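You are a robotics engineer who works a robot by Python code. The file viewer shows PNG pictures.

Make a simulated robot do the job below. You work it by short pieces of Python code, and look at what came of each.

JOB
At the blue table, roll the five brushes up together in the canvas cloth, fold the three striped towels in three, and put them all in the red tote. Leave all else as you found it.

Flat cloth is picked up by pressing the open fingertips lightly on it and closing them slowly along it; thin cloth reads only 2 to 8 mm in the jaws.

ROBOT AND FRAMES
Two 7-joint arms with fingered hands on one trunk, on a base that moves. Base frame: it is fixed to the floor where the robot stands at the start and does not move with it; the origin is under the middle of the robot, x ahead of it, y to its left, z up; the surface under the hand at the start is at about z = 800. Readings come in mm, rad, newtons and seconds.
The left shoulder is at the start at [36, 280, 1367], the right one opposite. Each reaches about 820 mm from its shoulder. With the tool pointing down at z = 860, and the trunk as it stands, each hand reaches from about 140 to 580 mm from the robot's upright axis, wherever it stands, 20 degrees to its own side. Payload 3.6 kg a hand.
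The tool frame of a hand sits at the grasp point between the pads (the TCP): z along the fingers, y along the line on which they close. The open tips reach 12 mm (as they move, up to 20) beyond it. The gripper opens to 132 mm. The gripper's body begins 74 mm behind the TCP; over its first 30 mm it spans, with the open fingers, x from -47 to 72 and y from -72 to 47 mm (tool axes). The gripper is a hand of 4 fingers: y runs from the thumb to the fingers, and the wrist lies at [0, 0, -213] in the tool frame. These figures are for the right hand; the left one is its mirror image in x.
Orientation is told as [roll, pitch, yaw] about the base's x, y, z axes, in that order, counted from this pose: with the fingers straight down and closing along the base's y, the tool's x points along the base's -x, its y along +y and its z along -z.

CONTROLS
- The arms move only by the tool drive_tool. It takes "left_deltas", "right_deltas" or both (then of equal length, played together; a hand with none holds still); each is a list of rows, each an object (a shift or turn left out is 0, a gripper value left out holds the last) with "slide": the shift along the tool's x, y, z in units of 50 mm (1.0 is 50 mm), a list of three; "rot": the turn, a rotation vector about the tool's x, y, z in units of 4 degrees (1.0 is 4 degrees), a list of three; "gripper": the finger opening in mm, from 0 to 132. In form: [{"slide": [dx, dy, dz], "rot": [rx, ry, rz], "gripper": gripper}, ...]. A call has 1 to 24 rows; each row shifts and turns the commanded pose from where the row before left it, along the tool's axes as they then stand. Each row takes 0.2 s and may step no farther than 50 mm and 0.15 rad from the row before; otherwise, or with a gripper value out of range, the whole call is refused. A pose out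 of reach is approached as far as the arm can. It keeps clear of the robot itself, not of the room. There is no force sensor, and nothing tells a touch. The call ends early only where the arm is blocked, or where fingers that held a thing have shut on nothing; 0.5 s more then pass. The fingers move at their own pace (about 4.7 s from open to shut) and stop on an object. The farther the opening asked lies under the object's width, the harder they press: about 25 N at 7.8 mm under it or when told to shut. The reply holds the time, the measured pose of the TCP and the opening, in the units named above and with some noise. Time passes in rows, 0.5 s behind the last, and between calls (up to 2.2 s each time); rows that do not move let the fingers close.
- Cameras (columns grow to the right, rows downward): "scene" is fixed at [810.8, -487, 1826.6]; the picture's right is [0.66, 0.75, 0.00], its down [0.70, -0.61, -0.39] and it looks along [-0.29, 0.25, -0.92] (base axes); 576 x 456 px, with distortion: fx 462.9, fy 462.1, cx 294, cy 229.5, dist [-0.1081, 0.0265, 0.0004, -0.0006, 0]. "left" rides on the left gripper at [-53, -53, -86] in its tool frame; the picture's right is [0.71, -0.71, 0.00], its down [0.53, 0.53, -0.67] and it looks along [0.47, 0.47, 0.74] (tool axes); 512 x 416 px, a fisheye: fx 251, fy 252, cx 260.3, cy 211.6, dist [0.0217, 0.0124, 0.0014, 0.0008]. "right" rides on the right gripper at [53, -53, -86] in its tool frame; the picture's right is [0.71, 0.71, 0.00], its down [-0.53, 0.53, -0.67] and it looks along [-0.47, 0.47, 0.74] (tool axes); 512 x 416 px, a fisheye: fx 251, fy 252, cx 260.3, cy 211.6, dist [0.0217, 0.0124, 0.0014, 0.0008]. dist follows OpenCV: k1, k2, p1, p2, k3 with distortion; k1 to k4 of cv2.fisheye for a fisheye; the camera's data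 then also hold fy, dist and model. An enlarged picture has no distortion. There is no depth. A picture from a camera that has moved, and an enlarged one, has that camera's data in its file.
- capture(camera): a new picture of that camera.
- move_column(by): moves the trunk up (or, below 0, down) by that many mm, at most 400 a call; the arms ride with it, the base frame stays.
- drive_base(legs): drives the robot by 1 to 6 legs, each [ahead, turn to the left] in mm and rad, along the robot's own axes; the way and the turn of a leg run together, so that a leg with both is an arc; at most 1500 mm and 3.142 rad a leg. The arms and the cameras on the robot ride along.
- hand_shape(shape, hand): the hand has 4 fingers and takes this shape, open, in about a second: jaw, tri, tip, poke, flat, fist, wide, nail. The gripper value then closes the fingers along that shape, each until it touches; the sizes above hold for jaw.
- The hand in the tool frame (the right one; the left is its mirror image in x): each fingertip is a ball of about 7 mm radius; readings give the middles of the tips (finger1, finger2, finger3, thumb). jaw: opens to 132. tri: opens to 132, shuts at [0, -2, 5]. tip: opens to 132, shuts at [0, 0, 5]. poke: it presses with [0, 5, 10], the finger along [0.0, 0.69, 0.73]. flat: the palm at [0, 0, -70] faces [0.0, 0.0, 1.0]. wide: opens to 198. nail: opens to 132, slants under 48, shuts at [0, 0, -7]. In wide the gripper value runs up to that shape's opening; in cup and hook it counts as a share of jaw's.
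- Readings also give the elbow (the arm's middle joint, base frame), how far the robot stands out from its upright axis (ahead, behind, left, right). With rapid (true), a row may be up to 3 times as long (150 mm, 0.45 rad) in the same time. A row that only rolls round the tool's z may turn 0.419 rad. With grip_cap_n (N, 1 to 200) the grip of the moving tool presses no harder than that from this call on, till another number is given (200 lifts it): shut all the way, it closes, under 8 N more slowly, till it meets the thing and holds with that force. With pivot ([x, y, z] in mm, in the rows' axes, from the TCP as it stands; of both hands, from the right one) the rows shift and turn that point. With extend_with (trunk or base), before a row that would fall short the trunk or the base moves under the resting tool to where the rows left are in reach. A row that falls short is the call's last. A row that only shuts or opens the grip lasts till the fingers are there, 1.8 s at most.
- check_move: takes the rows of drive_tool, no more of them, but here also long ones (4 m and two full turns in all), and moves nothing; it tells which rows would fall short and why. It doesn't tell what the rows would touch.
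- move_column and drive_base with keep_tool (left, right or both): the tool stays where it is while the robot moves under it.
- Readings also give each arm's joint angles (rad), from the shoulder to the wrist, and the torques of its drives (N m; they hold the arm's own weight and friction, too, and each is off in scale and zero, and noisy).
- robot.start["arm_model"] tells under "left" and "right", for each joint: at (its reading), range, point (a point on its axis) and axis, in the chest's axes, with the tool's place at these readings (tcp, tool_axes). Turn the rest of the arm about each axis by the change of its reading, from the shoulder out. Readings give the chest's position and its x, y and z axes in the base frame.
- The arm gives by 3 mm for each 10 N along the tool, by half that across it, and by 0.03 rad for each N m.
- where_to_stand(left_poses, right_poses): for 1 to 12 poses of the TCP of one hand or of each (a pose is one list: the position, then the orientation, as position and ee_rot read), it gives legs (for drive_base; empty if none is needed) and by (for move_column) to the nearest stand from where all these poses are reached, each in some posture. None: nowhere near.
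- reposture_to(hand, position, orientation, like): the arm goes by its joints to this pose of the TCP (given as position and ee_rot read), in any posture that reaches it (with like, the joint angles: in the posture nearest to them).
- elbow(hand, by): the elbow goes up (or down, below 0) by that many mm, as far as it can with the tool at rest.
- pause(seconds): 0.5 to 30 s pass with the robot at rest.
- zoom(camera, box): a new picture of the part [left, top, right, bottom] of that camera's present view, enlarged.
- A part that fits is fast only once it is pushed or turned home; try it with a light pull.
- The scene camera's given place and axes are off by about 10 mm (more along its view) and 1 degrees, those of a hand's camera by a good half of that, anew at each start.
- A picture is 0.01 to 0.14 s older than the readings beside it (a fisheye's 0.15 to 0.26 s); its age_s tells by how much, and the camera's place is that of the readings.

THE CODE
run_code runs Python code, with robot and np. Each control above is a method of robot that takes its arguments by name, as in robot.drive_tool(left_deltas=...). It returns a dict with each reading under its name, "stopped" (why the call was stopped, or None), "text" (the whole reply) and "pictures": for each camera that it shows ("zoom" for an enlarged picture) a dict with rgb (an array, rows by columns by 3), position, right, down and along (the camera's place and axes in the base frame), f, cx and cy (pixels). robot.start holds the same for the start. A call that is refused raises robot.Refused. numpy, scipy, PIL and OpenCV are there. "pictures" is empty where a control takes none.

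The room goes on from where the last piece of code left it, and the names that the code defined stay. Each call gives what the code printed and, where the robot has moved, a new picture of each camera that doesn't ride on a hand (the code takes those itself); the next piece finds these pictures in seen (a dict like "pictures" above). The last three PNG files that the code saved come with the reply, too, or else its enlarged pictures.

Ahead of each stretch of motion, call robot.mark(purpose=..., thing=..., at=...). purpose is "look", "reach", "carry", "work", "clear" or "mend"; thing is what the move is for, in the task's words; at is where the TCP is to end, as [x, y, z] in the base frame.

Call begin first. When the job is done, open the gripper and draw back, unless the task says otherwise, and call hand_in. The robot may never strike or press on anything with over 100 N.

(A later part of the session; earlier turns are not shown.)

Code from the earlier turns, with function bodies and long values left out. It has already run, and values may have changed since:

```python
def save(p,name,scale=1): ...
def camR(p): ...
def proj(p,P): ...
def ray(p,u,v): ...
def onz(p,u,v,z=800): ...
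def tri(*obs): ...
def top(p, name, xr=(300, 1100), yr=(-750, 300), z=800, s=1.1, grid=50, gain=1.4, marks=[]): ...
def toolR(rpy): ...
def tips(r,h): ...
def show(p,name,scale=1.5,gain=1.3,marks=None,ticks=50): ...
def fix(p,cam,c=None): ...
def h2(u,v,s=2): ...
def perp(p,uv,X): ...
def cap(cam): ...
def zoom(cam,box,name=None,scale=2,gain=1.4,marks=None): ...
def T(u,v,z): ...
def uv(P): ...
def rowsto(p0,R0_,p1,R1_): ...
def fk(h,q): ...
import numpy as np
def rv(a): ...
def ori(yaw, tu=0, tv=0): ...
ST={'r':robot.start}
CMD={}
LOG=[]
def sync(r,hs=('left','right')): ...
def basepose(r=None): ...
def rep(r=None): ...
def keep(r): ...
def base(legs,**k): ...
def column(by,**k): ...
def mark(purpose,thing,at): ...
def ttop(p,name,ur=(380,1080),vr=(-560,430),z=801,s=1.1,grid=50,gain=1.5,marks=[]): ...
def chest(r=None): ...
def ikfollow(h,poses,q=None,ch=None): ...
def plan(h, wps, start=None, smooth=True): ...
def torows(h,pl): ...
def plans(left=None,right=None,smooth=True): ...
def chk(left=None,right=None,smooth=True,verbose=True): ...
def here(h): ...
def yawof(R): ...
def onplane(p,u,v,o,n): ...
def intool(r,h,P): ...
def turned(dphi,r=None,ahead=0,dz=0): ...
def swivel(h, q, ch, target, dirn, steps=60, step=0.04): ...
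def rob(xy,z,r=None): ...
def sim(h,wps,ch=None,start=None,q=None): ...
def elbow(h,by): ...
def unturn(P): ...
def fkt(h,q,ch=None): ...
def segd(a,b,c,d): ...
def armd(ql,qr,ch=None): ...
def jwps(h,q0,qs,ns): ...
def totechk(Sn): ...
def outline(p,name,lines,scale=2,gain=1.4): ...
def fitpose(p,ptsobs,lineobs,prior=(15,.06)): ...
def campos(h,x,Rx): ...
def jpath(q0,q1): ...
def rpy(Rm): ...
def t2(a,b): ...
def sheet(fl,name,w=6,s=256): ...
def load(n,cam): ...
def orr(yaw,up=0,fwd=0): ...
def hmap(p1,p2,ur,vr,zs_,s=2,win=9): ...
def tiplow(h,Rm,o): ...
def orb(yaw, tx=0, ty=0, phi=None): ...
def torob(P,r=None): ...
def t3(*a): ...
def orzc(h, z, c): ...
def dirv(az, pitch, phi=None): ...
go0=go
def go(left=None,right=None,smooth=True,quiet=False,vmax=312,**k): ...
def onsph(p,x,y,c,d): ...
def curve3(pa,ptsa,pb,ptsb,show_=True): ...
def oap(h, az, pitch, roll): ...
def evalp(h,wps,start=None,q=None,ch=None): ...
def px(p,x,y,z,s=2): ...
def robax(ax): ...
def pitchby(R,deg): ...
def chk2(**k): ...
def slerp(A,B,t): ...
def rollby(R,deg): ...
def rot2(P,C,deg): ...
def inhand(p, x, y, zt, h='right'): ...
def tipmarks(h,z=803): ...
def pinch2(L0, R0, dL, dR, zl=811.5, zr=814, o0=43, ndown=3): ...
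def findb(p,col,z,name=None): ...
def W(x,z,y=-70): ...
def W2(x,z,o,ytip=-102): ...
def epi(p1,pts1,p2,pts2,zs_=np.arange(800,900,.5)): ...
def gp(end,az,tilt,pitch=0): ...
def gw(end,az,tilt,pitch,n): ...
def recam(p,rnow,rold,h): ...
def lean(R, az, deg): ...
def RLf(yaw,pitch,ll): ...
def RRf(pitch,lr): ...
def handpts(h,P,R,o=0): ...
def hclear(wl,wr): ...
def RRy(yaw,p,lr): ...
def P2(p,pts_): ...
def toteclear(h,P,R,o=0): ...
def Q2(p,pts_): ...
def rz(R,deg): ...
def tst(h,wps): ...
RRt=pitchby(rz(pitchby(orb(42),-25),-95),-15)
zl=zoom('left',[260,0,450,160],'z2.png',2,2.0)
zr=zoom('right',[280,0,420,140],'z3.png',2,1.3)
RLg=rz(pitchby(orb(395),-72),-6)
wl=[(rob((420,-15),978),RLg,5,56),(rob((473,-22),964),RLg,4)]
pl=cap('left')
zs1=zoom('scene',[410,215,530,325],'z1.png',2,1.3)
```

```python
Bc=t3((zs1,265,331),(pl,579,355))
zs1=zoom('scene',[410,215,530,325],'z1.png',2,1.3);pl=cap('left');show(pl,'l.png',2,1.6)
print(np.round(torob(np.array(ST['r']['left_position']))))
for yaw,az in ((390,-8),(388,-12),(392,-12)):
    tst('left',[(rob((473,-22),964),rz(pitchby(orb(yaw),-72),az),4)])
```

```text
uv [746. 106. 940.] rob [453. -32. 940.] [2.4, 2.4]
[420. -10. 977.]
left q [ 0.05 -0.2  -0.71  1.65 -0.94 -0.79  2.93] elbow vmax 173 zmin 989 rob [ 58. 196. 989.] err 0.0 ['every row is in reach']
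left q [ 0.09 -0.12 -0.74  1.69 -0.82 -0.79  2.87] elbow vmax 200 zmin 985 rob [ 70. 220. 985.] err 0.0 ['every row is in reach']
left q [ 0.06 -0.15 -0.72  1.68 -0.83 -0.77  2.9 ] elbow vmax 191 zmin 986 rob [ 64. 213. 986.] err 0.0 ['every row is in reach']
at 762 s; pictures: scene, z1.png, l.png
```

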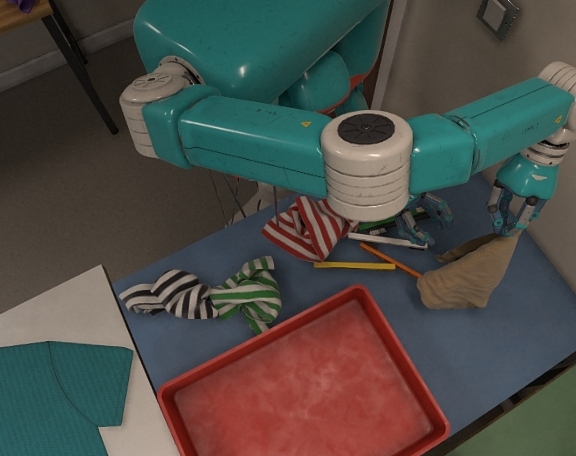

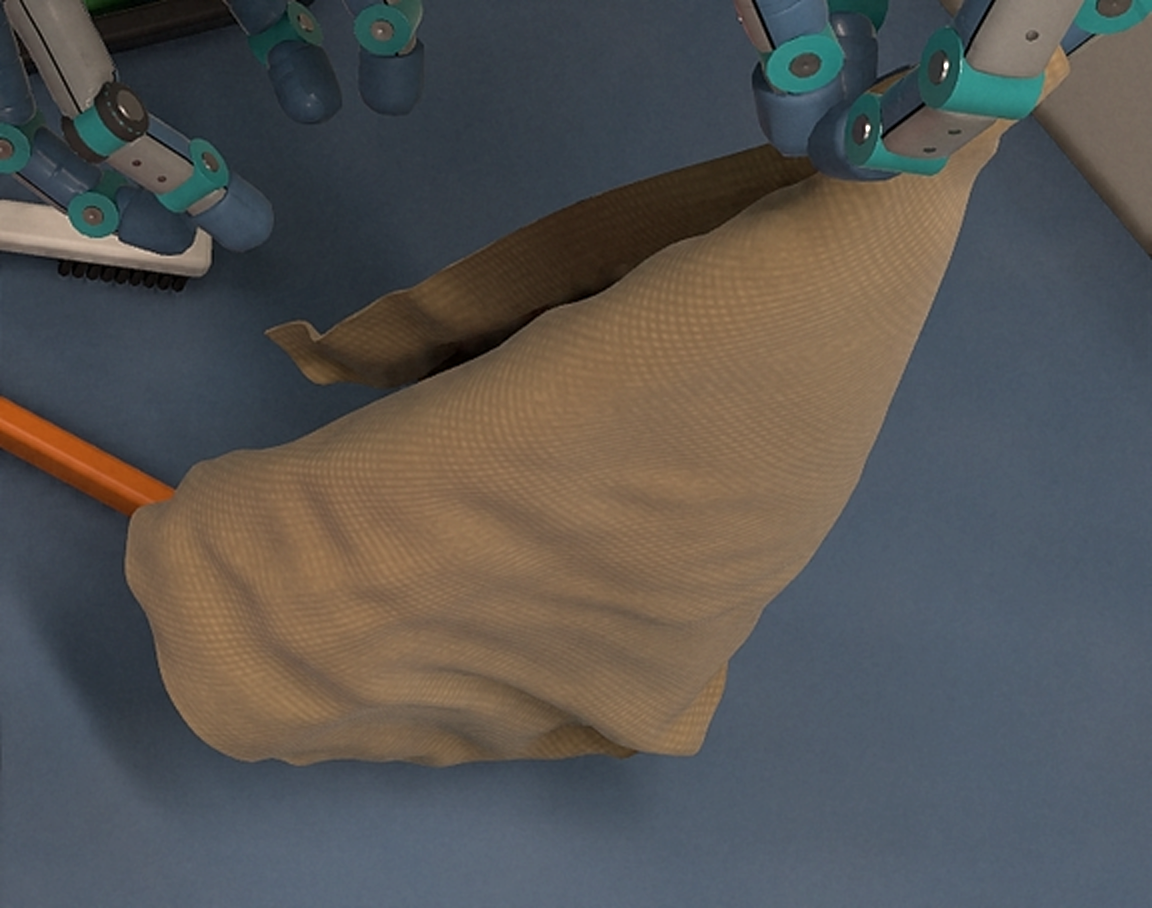

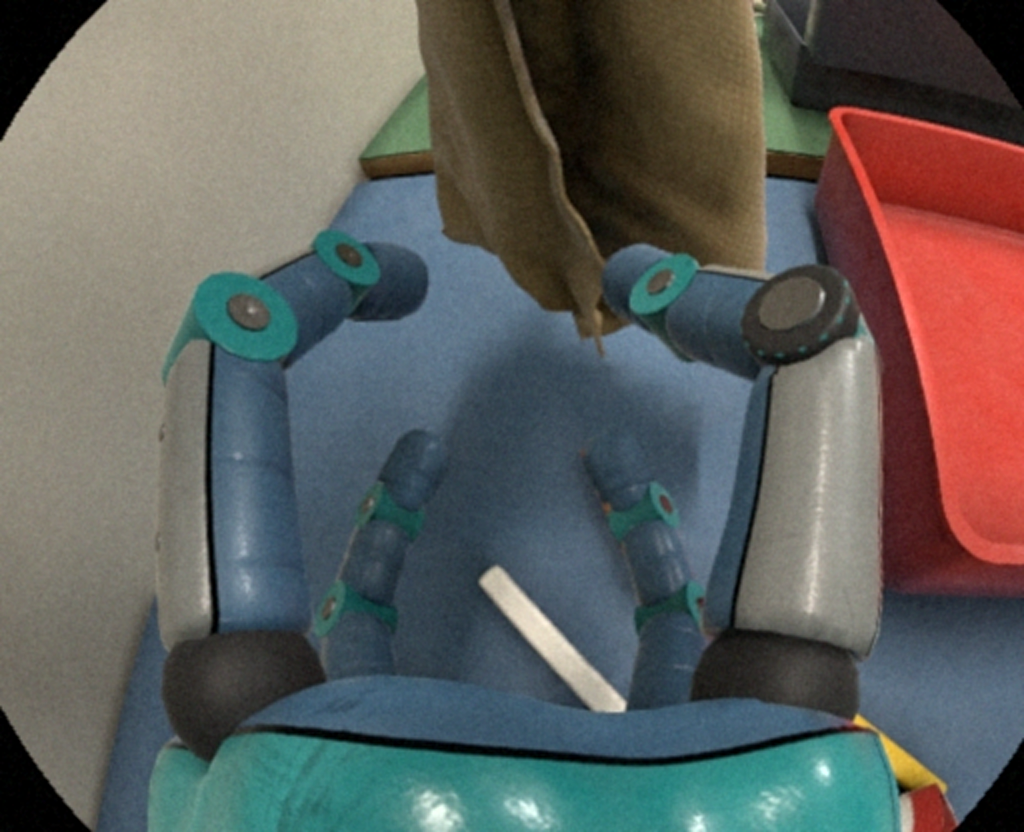

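```python
def safe(**k):
    c=chk2(**k)
    assert all('every row' in s for s in c),c
RLg=rz(pitchby(orb(390),-72),-12)
wl=[(rob((440,-23),970),RLg,2),(rob((473,-28),961),RLg,3)]
safe(left=wl)
go(left=wl)
pl=cap('left');show(pl,'l.png',2,1.6);zs1=zoom('scene',[410,215,530,325],'z1.png',2,1.3)
```

```text
t 763.0 stopped None base [312.2 -30.1  21.5] chest [ 317.  -33. 1289.] out [540.0, 250.0, 340.0, 350.0]
  left [709.  109.7 974.6] err [-53.7  -7.3  13.6] 0.016 open 55.8 elbow [242. 172. 984.] q [-0.12 -0.14 -0.79  1.86 -0.87 -0.78  2.76]
  right [ 800.2  106.8 1205.1] err [-0.6 -0.4  0.1] 0.004 open 0.0 elbow [ 701. -113. 1414.] q [ 1.94  0.3  -1.53  1.17  1.64 -1.8   0.59]
at 764 s; pictures: scene, l.png, z1.png
```

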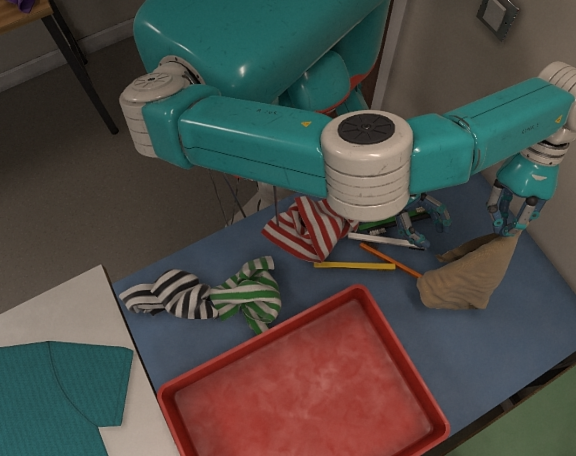

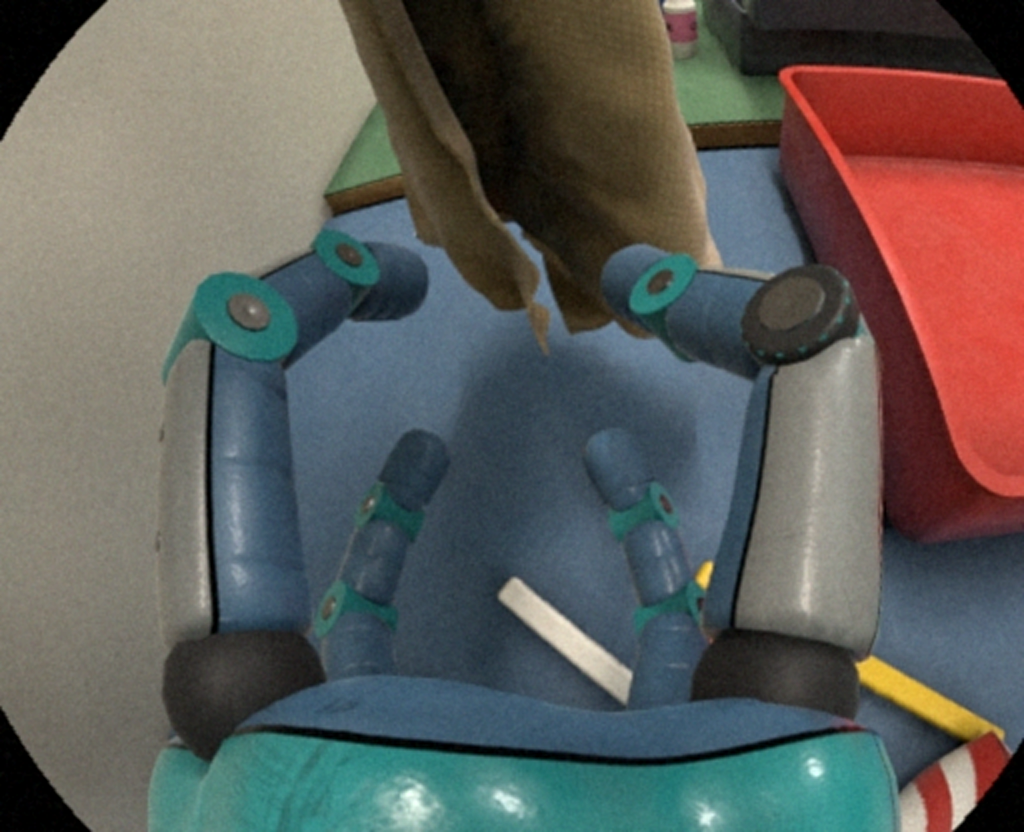

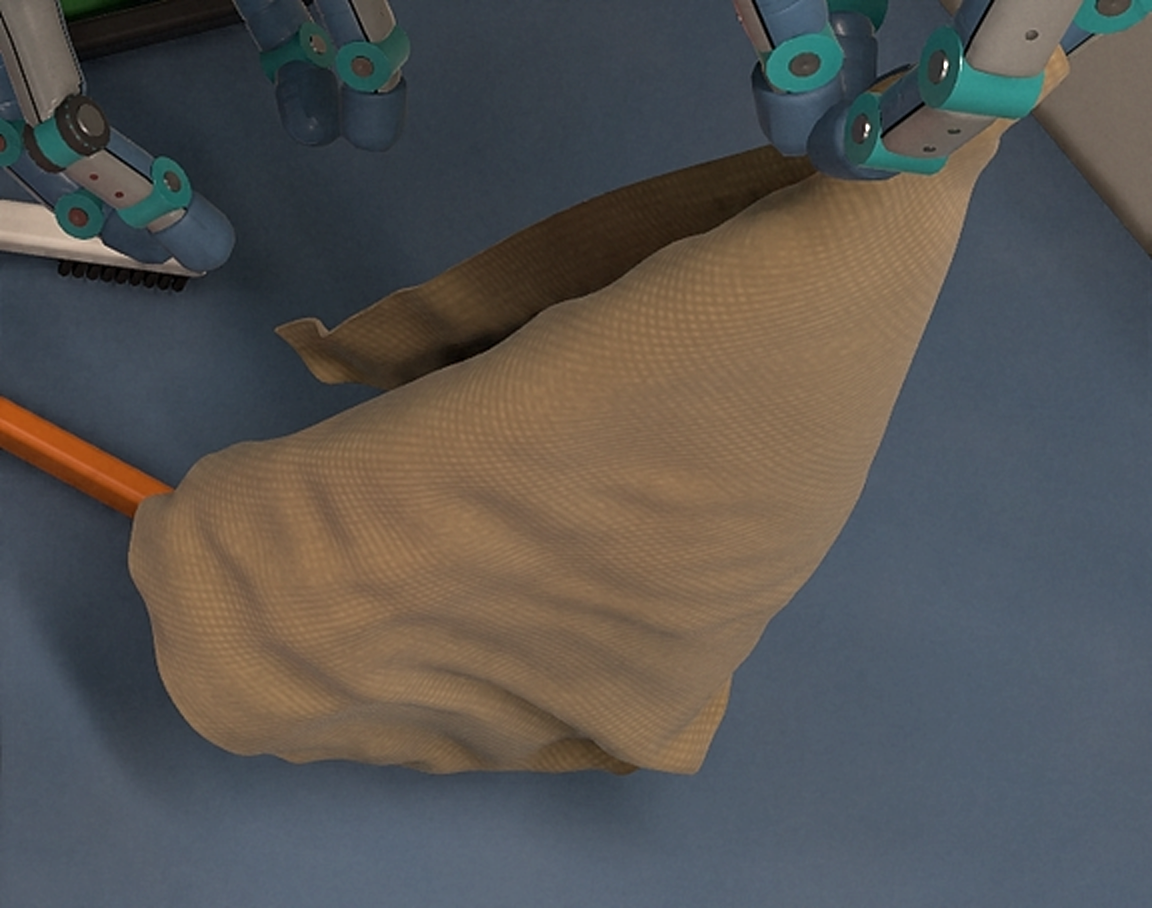

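```python
for r_ in LOG[-2:]:
    try: print((r_['text'] if isinstance(r_,dict) else str(r_))[:700]);print('--')
    except Exception as e: print(e)
print(ST['r']['text'][:600]);print(ST['r']['text'][-700:])
print(np.round(torob(np.array(ST['r']['left_position']))))
```

```text
time: 760.8
left_position: [714.8, -40.4, 976.9]
left_ee_rot: [-1.042, -0.901, 1.185]
left_opening: 55.8
left_shape: jaw
left_fingertips: [[-33.8, -0.5, 6.0], [-0.7, 35.2, 4.6], [34.4, 0.4, 4.9], [0.0, -33.8, 4.8]]
left_joint angles: [-0.079, -0.14, -0.841, 1.838, -0.99, -0.906, 3.004]
left_joint torques: [3.29, -5.5, -0.46, 4.99, -0.4, 0.22, 0.09]
left_elbow: [284.2, 117.0, 984.0]
left hand out of reach, approached as far as the arm can: row 5 (row 5: the arm would meet the robot's body; short by 5.0 mm and 0.017 rad)
right_position: [804.3, -67.2, 1205.0]
right_ee_rot: [-0.075, -0.482, -0.806]
right_opening: 0.0
right_shape: jaw
right_fingertips: [[4.3, -0.2, 4.8], [0.2, 6.6, 6.0], [-7.7, 
--
time: 763.0
left_position: [716.0, -45.1, 974.6]
left_ee_rot: [-0.981, -0.979, 1.009]
left_opening: 55.8
left_shape: jaw
left_fingertips: [[-33.8, -0.5, 6.0], [-0.7, 35.2, 4.6], [34.4, 0.4, 4.9], [0.0, -33.8, 4.8]]
left_joint angles: [-0.12, -0.141, -0.791, 1.861, -0.871, -0.777, 2.765]
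left_joint torques: [2.27, -5.61, -0.93, 5.19, -0.32, 0.28, 0.05]
left_elbow: [273.1, 116.1, 984.0]
right_position: [804.5, -67.5, 1205.1]
right_ee_rot: [-0.075, -0.482, -0.808]
right_opening: 0.0
right_shape: jaw
right_fingertips: [[4.3, -0.2, 4.8], [0.2, 6.6, 6.0], [-7.7, -0.5, 4.4], [0.1, -4.9, 5.3]]
right_joint angles: [1.936, 0.3, -1.534, 1.169, 1.642, -1.796, 0.593]
right_joint torques: [14.68, 5.0, 5.5
--
time: 763.0
left_position: [716.0, -45.1, 974.6]
left_ee_rot: [-0.981, -0.979, 1.009]
left_opening: 55.8
left_shape: jaw
left_fingertips: [[-33.8, -0.5, 6.0], [-0.7, 35.2, 4.6], [34.4, 0.4, 4.9], [0.0, -33.8, 4.8]]
left_joint angles: [-0.12, -0.141, -0.791, 1.861, -0.871, -0.777, 2.765]
left_joint torques: [2.27, -5.61, -0.93, 5.19, -0.32, 0.28, 0.05]
left_elbow: [273.1, 116.1, 984.0]
right_position: [804.5, -67.5, 1205.1]
right_ee_rot: [-0.075, -0.482, -0.808]
right_opening: 0.0
right_shape: jaw
right_fingertips: [[4.3, -0.2, 4.8], [0.2, 6.6, 6.0], [-7.7, -0.5, 4.4], [0.1, -4.9, 5.3]]
right_j
.0]
right_position: [804.5, -67.5, 1205.1]
right_ee_rot: [-0.075, -0.482, -0.808]
right_opening: 0.0
right_shape: jaw
right_fingertips: [[4.3, -0.2, 4.8], [0.2, 6.6, 6.0], [-7.7, -0.5, 4.4], [0.1, -4.9, 5.3]]
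right_joint angles: [1.936, 0.3, -1.534, 1.169, 1.642, -1.796, 0.593]
right_joint torques: [14.68, 5.0, 5.54, -2.18, -0.27, -0.27, 0.13]
right_elbow: [660.8, -261.0, 1413.9]
left joints allow a turn about the tool's z of: [6.283, 0.0]
trunk travel left (down, up): [-566.0, 109.0]
robot x, y, heading: [298.5, -96.4, 0.158]
stands out: [540.0, 250.0, 340.0, 350.0]
chest position: [302.9, -100.7, 1289.2]
chest axes: [[0.9883, 0.1524, -0.0037], [-0.1524, 0.9883, 0.0], [0.0037, 0.0006, 1.0]]
[420. -15. 975.]
at 764 s; pictures: none, as the robot has not moved
```

```python
print(ST.keys());print(here('left'))
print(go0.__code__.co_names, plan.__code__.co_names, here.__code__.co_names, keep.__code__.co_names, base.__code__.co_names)
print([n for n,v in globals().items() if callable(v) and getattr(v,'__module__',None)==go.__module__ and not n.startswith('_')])
```

```text
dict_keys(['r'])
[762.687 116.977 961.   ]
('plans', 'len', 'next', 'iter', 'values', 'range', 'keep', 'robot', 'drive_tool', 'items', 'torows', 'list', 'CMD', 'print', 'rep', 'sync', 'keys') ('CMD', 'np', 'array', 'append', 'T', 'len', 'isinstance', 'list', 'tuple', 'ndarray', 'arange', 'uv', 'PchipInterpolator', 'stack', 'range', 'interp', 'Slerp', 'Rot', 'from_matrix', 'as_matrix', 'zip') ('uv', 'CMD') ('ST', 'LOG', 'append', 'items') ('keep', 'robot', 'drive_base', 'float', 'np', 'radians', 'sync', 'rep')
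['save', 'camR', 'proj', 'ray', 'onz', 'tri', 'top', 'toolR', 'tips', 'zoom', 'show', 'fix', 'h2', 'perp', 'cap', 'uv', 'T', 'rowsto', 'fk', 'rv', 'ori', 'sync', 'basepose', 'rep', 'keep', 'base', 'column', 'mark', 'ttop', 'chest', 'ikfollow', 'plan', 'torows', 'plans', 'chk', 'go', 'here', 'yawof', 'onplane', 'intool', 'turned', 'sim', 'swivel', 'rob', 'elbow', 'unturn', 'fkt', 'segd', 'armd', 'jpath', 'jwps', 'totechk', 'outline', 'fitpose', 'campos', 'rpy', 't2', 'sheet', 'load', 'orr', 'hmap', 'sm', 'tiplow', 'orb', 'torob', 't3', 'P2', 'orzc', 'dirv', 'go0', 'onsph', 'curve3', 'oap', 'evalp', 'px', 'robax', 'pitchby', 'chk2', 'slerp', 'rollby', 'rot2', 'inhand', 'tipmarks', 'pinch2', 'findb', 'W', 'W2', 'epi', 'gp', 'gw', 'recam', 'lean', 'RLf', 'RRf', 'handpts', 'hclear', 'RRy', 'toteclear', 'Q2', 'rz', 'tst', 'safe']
at 764 s; pictures: none, as the robot has not moved
```

```python
go1=go
def go(left=None,right=None,check=True,**k):
    if check and not k.get('rapid'):
        kk={h:w for h,w in (('left',left),('right',right)) if w is not None}
        o=plans(left,right,k.get('smooth',True))
        if len(next(iter(o.values())))<=24:
            t_=robot.check_move(**{h+'_deltas':torows(h,pl_) for h,pl_ in o.items()})['text']
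            assert 'would fall short' not in t_,[l for l in t_.split('\n') if 'short' in l]
    r=go1(left=left,right=right,**k)
    if 'out of reach' in ST['r']['text'] or ST['r'].get('stopped'):
        print([l for l in ST['r']['text'].split('\n') if 'reach' in l or 'stop' in l]);sync()
    return r
sync();print(here('left'),here('right'))
wl=[(rob((440,-24),969),RLg,2),(rob((473,-28),961),RLg,3)]
go(left=wl)
pl=cap('left');show(pl,'l.png',2,1.6);zs1=zoom('scene',[410,215,530,325],'z1.png',2,1.3)
```

```text
Traceback (most recent call last):
  File "code303", line 13, in <module>
    sync();print(here('left'),here('right'))
    ~~~~^^
TypeError: sync() missing 1 required positional argument: 'r'
at 764 s; pictures: none, as the robot has not moved
```

```python
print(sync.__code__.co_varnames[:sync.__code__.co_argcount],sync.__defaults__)
def go(left=None,right=None,check=True,**k):
    if check and not k.get('rapid'):
        o=plans(left,right,k.get('smooth',True))
        if len(next(iter(o.values())))<=24:
            t_=robot.check_move(**{h+'_deltas':torows(h,pl_) for h,pl_ in o.items()})['text']
            assert 'would fall short' not in t_,[l for l in t_.split('\n') if 'short' in l]
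    r=go1(left=left,right=right,**k)
    if 'out of reach' in ST['r']['text'] or ST['r'].get('stopped'):
        print([l for l in ST['r']['text'].split('\n') if 'reach' in l or 'stop' in l]);sync(ST['r'])
    return r
sync(ST['r']);print(here('left'),here('right'))
wl=[(rob((440,-24),969),RLg,2),(rob((473,-28),961),RLg,3)]
go(left=wl)
pl=cap('left');show(pl,'l.png',2,1.6);zs1=zoom('scene',[410,215,530,325],'z1.png',2,1.3)
```

```text
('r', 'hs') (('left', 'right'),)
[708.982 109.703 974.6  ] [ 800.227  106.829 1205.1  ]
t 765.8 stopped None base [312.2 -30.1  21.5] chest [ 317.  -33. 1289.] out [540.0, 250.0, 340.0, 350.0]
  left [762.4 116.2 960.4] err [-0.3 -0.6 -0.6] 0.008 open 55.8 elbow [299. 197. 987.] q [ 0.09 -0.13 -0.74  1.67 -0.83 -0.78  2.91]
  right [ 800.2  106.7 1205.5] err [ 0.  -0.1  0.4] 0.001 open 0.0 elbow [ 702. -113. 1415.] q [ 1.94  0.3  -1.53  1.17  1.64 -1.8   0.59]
at 767 s; pictures: scene, l.png, z1.png
```

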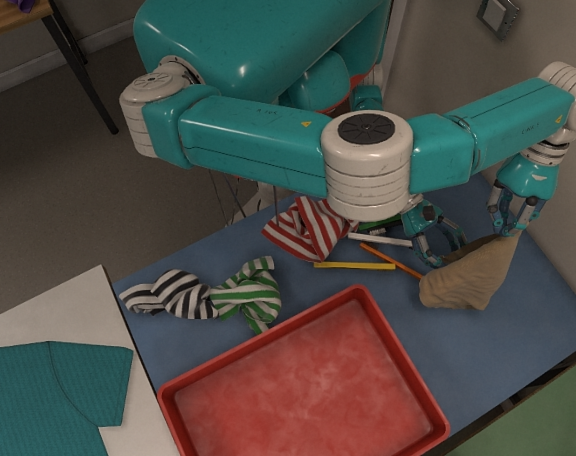

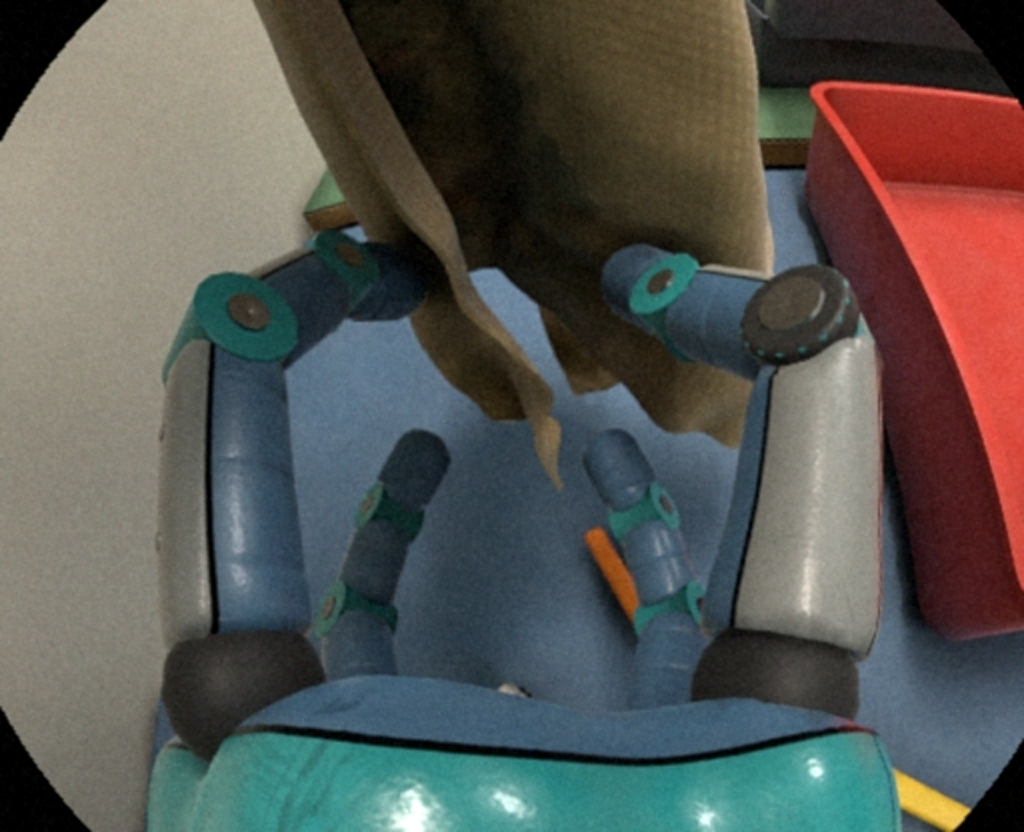

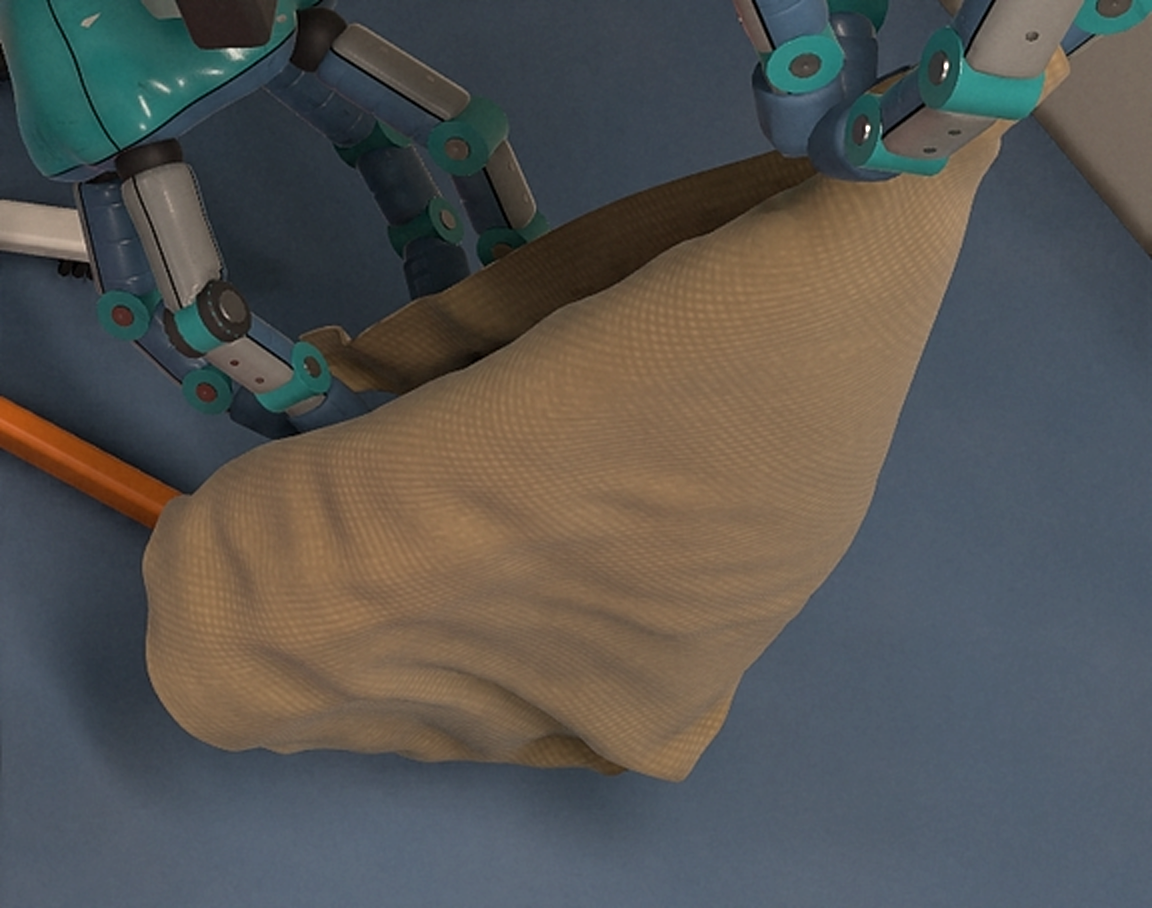

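```python
Bc=t3((zs1,298,338),(pl,560,489))
Rl=CMD['left'][1];Pl=np.array(ST['r']['left_position'])
print('corner in tool',np.round(Rl.T@(Bc-Pl)))
B2=t3((zs1,350,340),(pl,550,400));print(np.round(Rl.T@(B2-Pl)))
```

```text
uv [750. 110. 937.] rob [459. -29. 937.] [0.5, 0.5]
corner in tool [24. 10. -5.]
uv [761. 109. 962.] rob [468. -34. 962.] [1.4, 1.4]
[ 3. -6. -3.]
at 767 s; pictures: none, as the robot has not moved
```

```python
P1=uv(Pl+Rl@np.array([3,1,10.]))
go(left=[(P1,None,2,0),(None,None,1,0)],grip_cap_n=10)
r=ST['r'];print(r['left_opening'],r['left_fingertips'])
pl=cap('left');show(pl,'l.png',2,1.6)
```

```text
t 768.1 stopped None base [312.2 -30.1  21.5] chest [ 317.  -33. 1289.] out [540.0, 250.0, 340.0, 350.0]
  left [771.5 116.5 953.7] err [ 0.5 -0.5 -0.7] 0.008 open 32.0 elbow [309. 203. 988.] q [ 0.13 -0.12 -0.75  1.62 -0.84 -0.78  2.96]
  right [ 800.3  106.9 1205.1] err [0.1 0.  0. ] 0.000 open 0.0 elbow [ 702. -113. 1414.] q [ 1.94  0.3  -1.53  1.17  1.64 -1.8   0.59]
32.0 [[-21.4, -0.1, 5.6], [-0.9, 24.1, 4.9], [24.1, 0.2, 4.8], [0.1, -22.8, 5.2]]
at 768 s; pictures: scene, l.png
```

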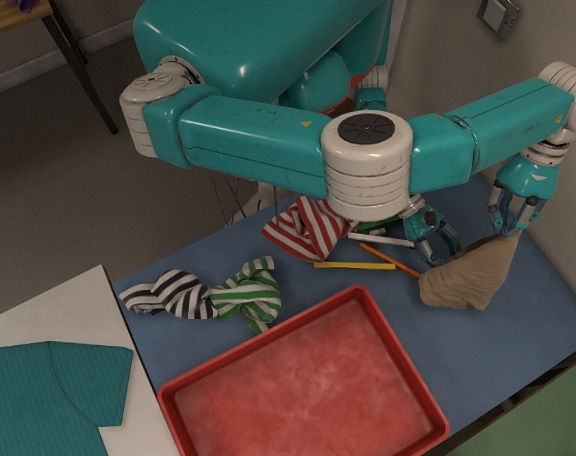

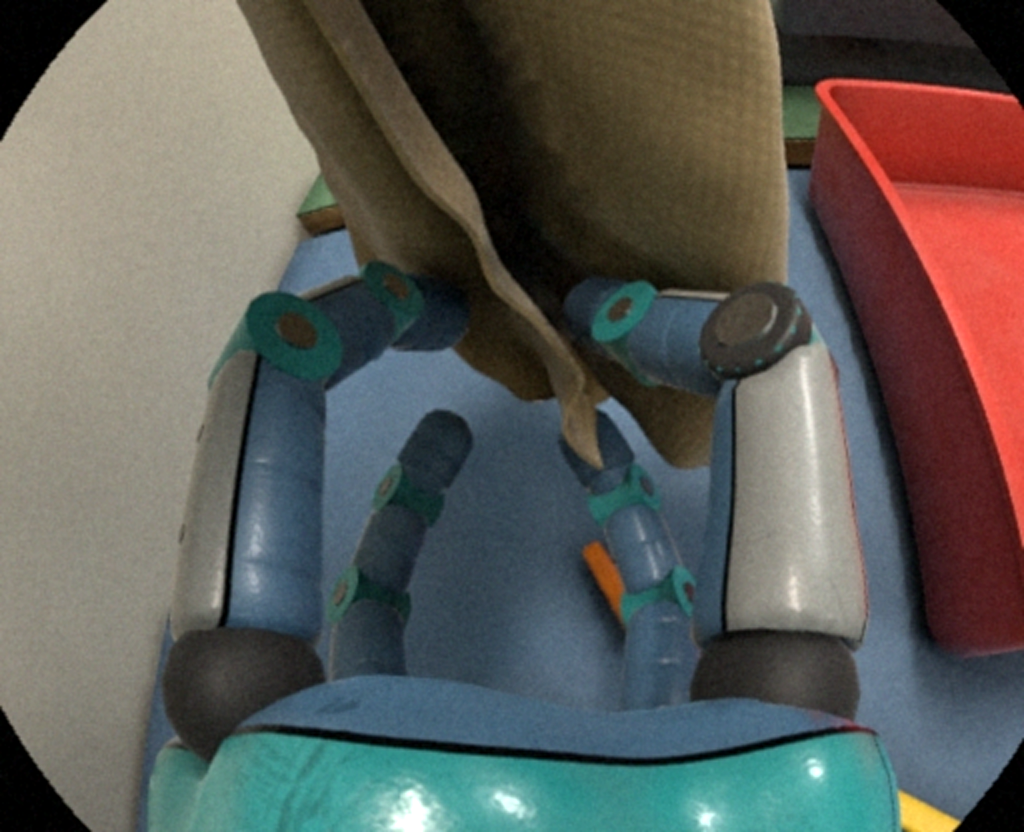

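```python
r=keep(robot.pause(seconds=0.5));print(r['left_opening'],r['left_fingertips'])
pl=cap('left');show(pl,'l.png',2,1.6);zl=zoom('left',[200,110,330,260],'z2.png',2,2.0);zs1=zoom('scene',[410,215,490,295],'z1.png',2,1.3)
```

```text
0.0 [[-6.6, 0.1, 9.3], [-0.3, 5.1, 7.0], [7.5, -0.1, 9.8], [0.2, -8.0, 7.5]]
at 771 s; pictures: scene, l.png, z2.png, z1.png
```

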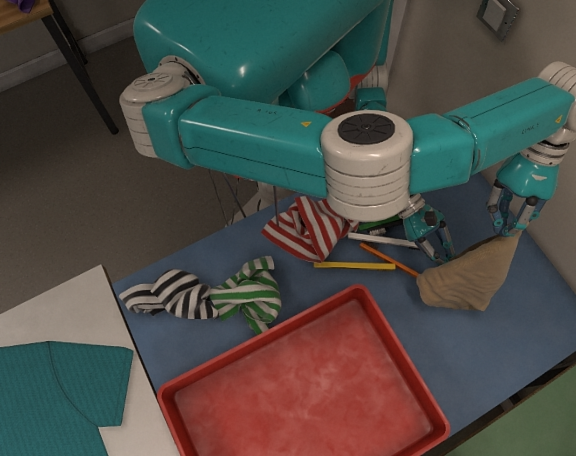

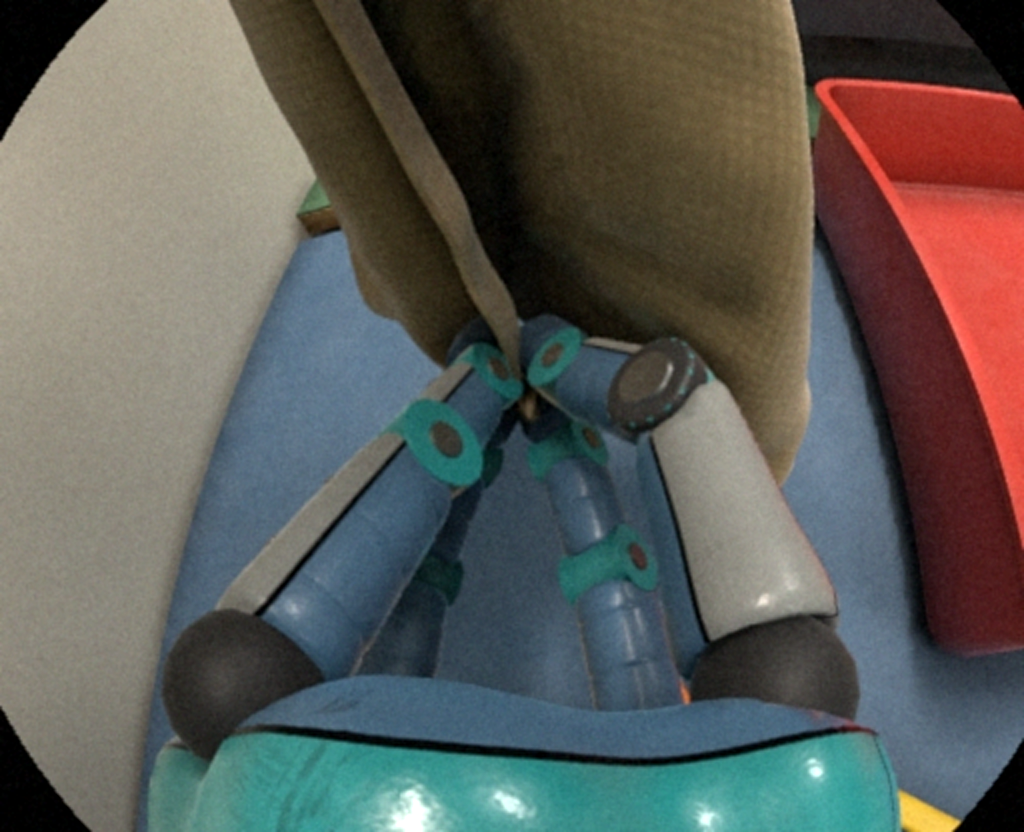

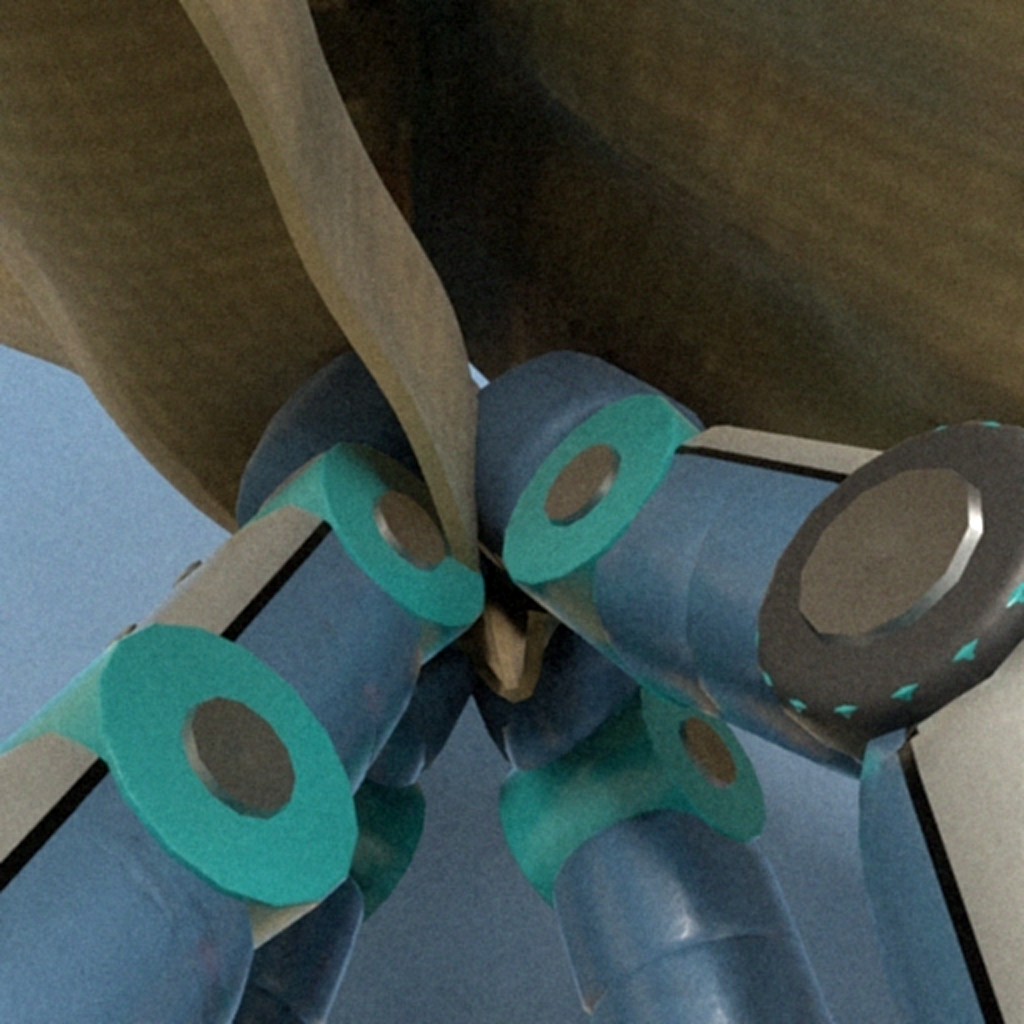

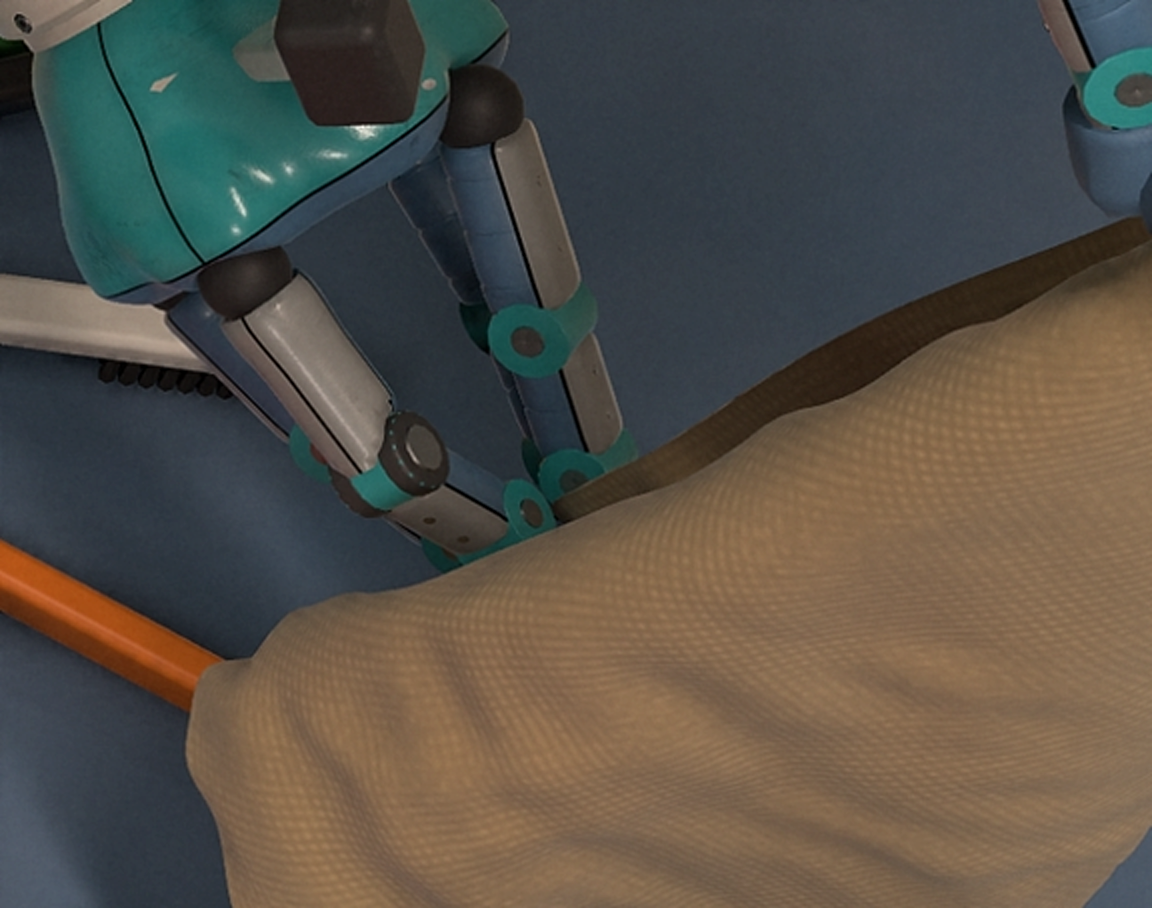

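```python
def LP(yaw,p,az=0): return rz(pitchby(orb(yaw),p),az)
wl=[(rob((455,120),1075),LP(370,-64,-8),7),(rob((405,158),1125),LP(355,-60,-5),5)]
wr=[(rob((475,-78),1192),slerp(RRt,LP(42,-50),.6),7),(rob((378,-103),1092),LP(42,-50),5)]
tst('left',wl);tst('right',wr);print(hclear(wl,wr))
a=plan('left',wl);b=plan('right',wr);print([round(np.linalg.norm(x[0]-y[0])) for x,y in zip(a,b)])
layL=[(rob((430,156),1085),LP(355,-58,-5),2),(rob((470,152),1055),LP(355,-57,-5),2),(rob((530,145),1008),LP(355,-56,-6),2),(rob((598,137),945),LP(355,-55,-8),3),(rob((650,131),888),LP(355,-55,-9),2),(rob((684,127),850),LP(355,-55,-10),2),(rob((700,127),865),LP(355,-58,-10),2)]
Q,E,e=evalp('left',wl+layL);print(np.round(Q[-3:],2),E[:,1].max(),E[:,2].min(),e)
```

```text
left q [ 0.31  0.3  -0.58  2.51 -0.21 -1.79  2.07] elbow vmax 346 zmin 984 rob [ 149.  346. 1009.] err 20.7 ['left hand would fall short: row 12 (row 12: joint 4 at its end (1 is at the shoulder); short by 13.0 mm and 0.052 rad; the last pose is in reach with the trunk moved by 5']
right q [ 1.89  0.51 -1.93  2.44  0.73 -1.57  0.19] elbow vmax -118 zmin 1410 rob [ 339. -291. 1410.] err 0.0 ['every row is in reach']
[84, 146]
[236, 225, 219, 218, 221, 226, 231, 234, 237, 241, 251, 264]
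[[ 0.76  0.09 -0.53  0.66 -0.09 -0.4   2.18]
 [ 0.8   0.06 -0.5   0.56 -0.15 -0.32  2.22]
 [ 0.8   0.07 -0.49  0.59 -0.16 -0.33  2.23]] 349.80889187261477 984.1622690525255 20.604081991842808
at 771 s; pictures: scene
```

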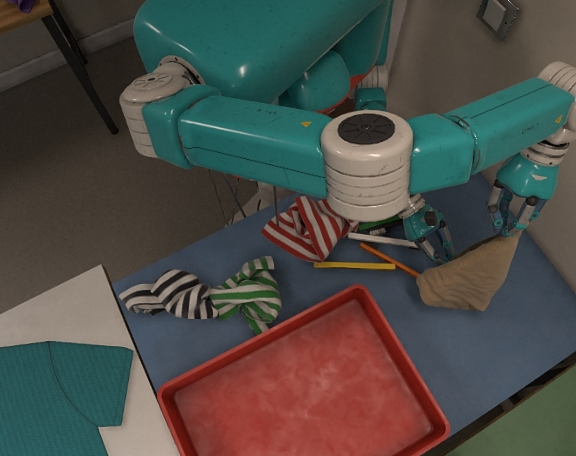

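```python
for yaw in (360,372,385):
  for p,az,pos in ((-54,0,(425,140,1115)),(-54,8,(425,150,1115)),(-50,5,(420,150,1110))):
    wl=[(rob((462,110),1070),LP((yaw+390)/2,-62,-4),7),(rob(pos[:2],pos[2]),LP(yaw,p,az),5)]
    layL=[(rob((445,pos[1]),1080),LP(yaw,p,az),2),(rob((480,143),1050),LP(yaw,p,az/2),2),(rob((535,140),1005),LP(yaw,-54,0),2),(rob((600,135),945),LP(yaw,-54,-4),3),(rob((650,131),888),LP(yaw,-55,-7),2),(rob((684,127),850),LP(yaw,-55,-8),2)]
    Q,E,e=evalp('left',wl+layL);print(yaw,p,az,pos,np.round(Q[11],2),np.round(Q[-1],2),round(E[:,1].max()),E[:,1].argmax(),round(e,1))
```

```text
360 -54 0 (425, 140, 1115) [ 0.37  0.12 -0.56  2.43 -0.3  -1.89  2.1 ] [ 0.75  0.06 -0.47  0.65 -0.17 -0.42  2.3 ] 325 20 0.1
360 -54 8 (425, 150, 1115) [ 0.38  0.07 -0.58  2.39 -0.45 -1.94  2.13] [ 0.75  0.06 -0.47  0.65 -0.17 -0.42  2.3 ] 325 20 0.0
360 -50 5 (420, 150, 1110) [ 0.39  0.07 -0.53  2.41 -0.34 -1.99  2.1 ] [ 0.75  0.05 -0.45  0.65 -0.18 -0.42  2.28] 321 20 0.0
372 -54 0 (425, 140, 1115) [ 0.33  0.04 -0.52  2.42 -0.35 -1.86  2.21] [ 0.74  0.03 -0.39  0.65 -0.19 -0.41  2.44] 310 21 0.0
372 -54 8 (425, 150, 1115) [ 0.33 -0.01 -0.55  2.39 -0.5  -1.9   2.25] [ 0.74  0.03 -0.39  0.65 -0.19 -0.41  2.44] 310 21 0.0
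372 -50 5 (420, 150, 1110) [ 0.35 -0.   -0.5   2.41 -0.4  -1.96  2.22] [ 0.74  0.03 -0.37  0.65 -0.2  -0.41  2.42] 307 21 0.0
385 -54 0 (425, 140, 1115) [ 0.28 -0.04 -0.49  2.42 -0.4  -1.83  2.34] [ 0.73  0.01 -0.3   0.65 -0.21 -0.41  2.59] 296 22 0.0
385 -54 8 (425, 150, 1115) [ 0.28 -0.09 -0.51  2.39 -0.56 -1.85  2.39] [ 0.73  0.01 -0.3   0.65 -0.21 -0.41  2.59] 297 22 0.0
385 -50 5 (420, 150, 1110) [ 0.3  -0.08 -0.47  2.4  -0.47 -1.92  2.35] [ 0.73  0.   -0.28  0.65 -0.21 -0.41  2.57] 294 22 0.1
at 771 s; pictures: none, as the robot has not moved
```

```python
mark('carry','canvas cloth',rob((410,15),1105))
wl=[(rob((462,115),1075),LP(378,-62,-4),7),(rob((425,143),1122),LP(368,-55,0),5)]
wr=[(rob((478,-80),1192),slerp(RRt,LP(42,-50),.6),7),(rob((392,-115),1090),LP(42,-50),5)]
a=plan('left',wl);b=plan('right',wr);print([round(np.linalg.norm(x[0]-y[0])) for x,y in zip(a,b)],hclear(wl,wr))
go(left=wl,right=wr,vmax=320)
keep(robot.pause(seconds=0.5))
ps=cap('scene');pl=cap('left');pr=cap('right');show(ps,'s.png',2);show(pl,'l.png',2,1.3);show(pr,'r.png',2)
```

```text
[236, 224, 218, 217, 220, 224, 228, 230, 232, 237, 247, 262] [79, 148]
t 773.9 stopped None base [312.2 -30.1  21.5] chest [ 317.  -33. 1290.] out [440.0, 250.0, 340.0, 390.0]
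  left [ 656.   258.  1120.4] err [ 0.5 -0.5 -1.6] 0.005 open 0.0 elbow [ 351.  253. 1000.] q [ 0.3  -0.02 -0.49  2.44 -0.39 -1.84  2.06]
  right [ 718.5    6.7 1090.2] err [-0.6  0.5  0.2] 0.006 open 0.0 elbow [ 742. -198. 1408.] q [ 1.86  0.57 -1.94  2.43  0.68 -1.54  0.14]
at 775 s; pictures: scene, s.png, l.png, r.png
```

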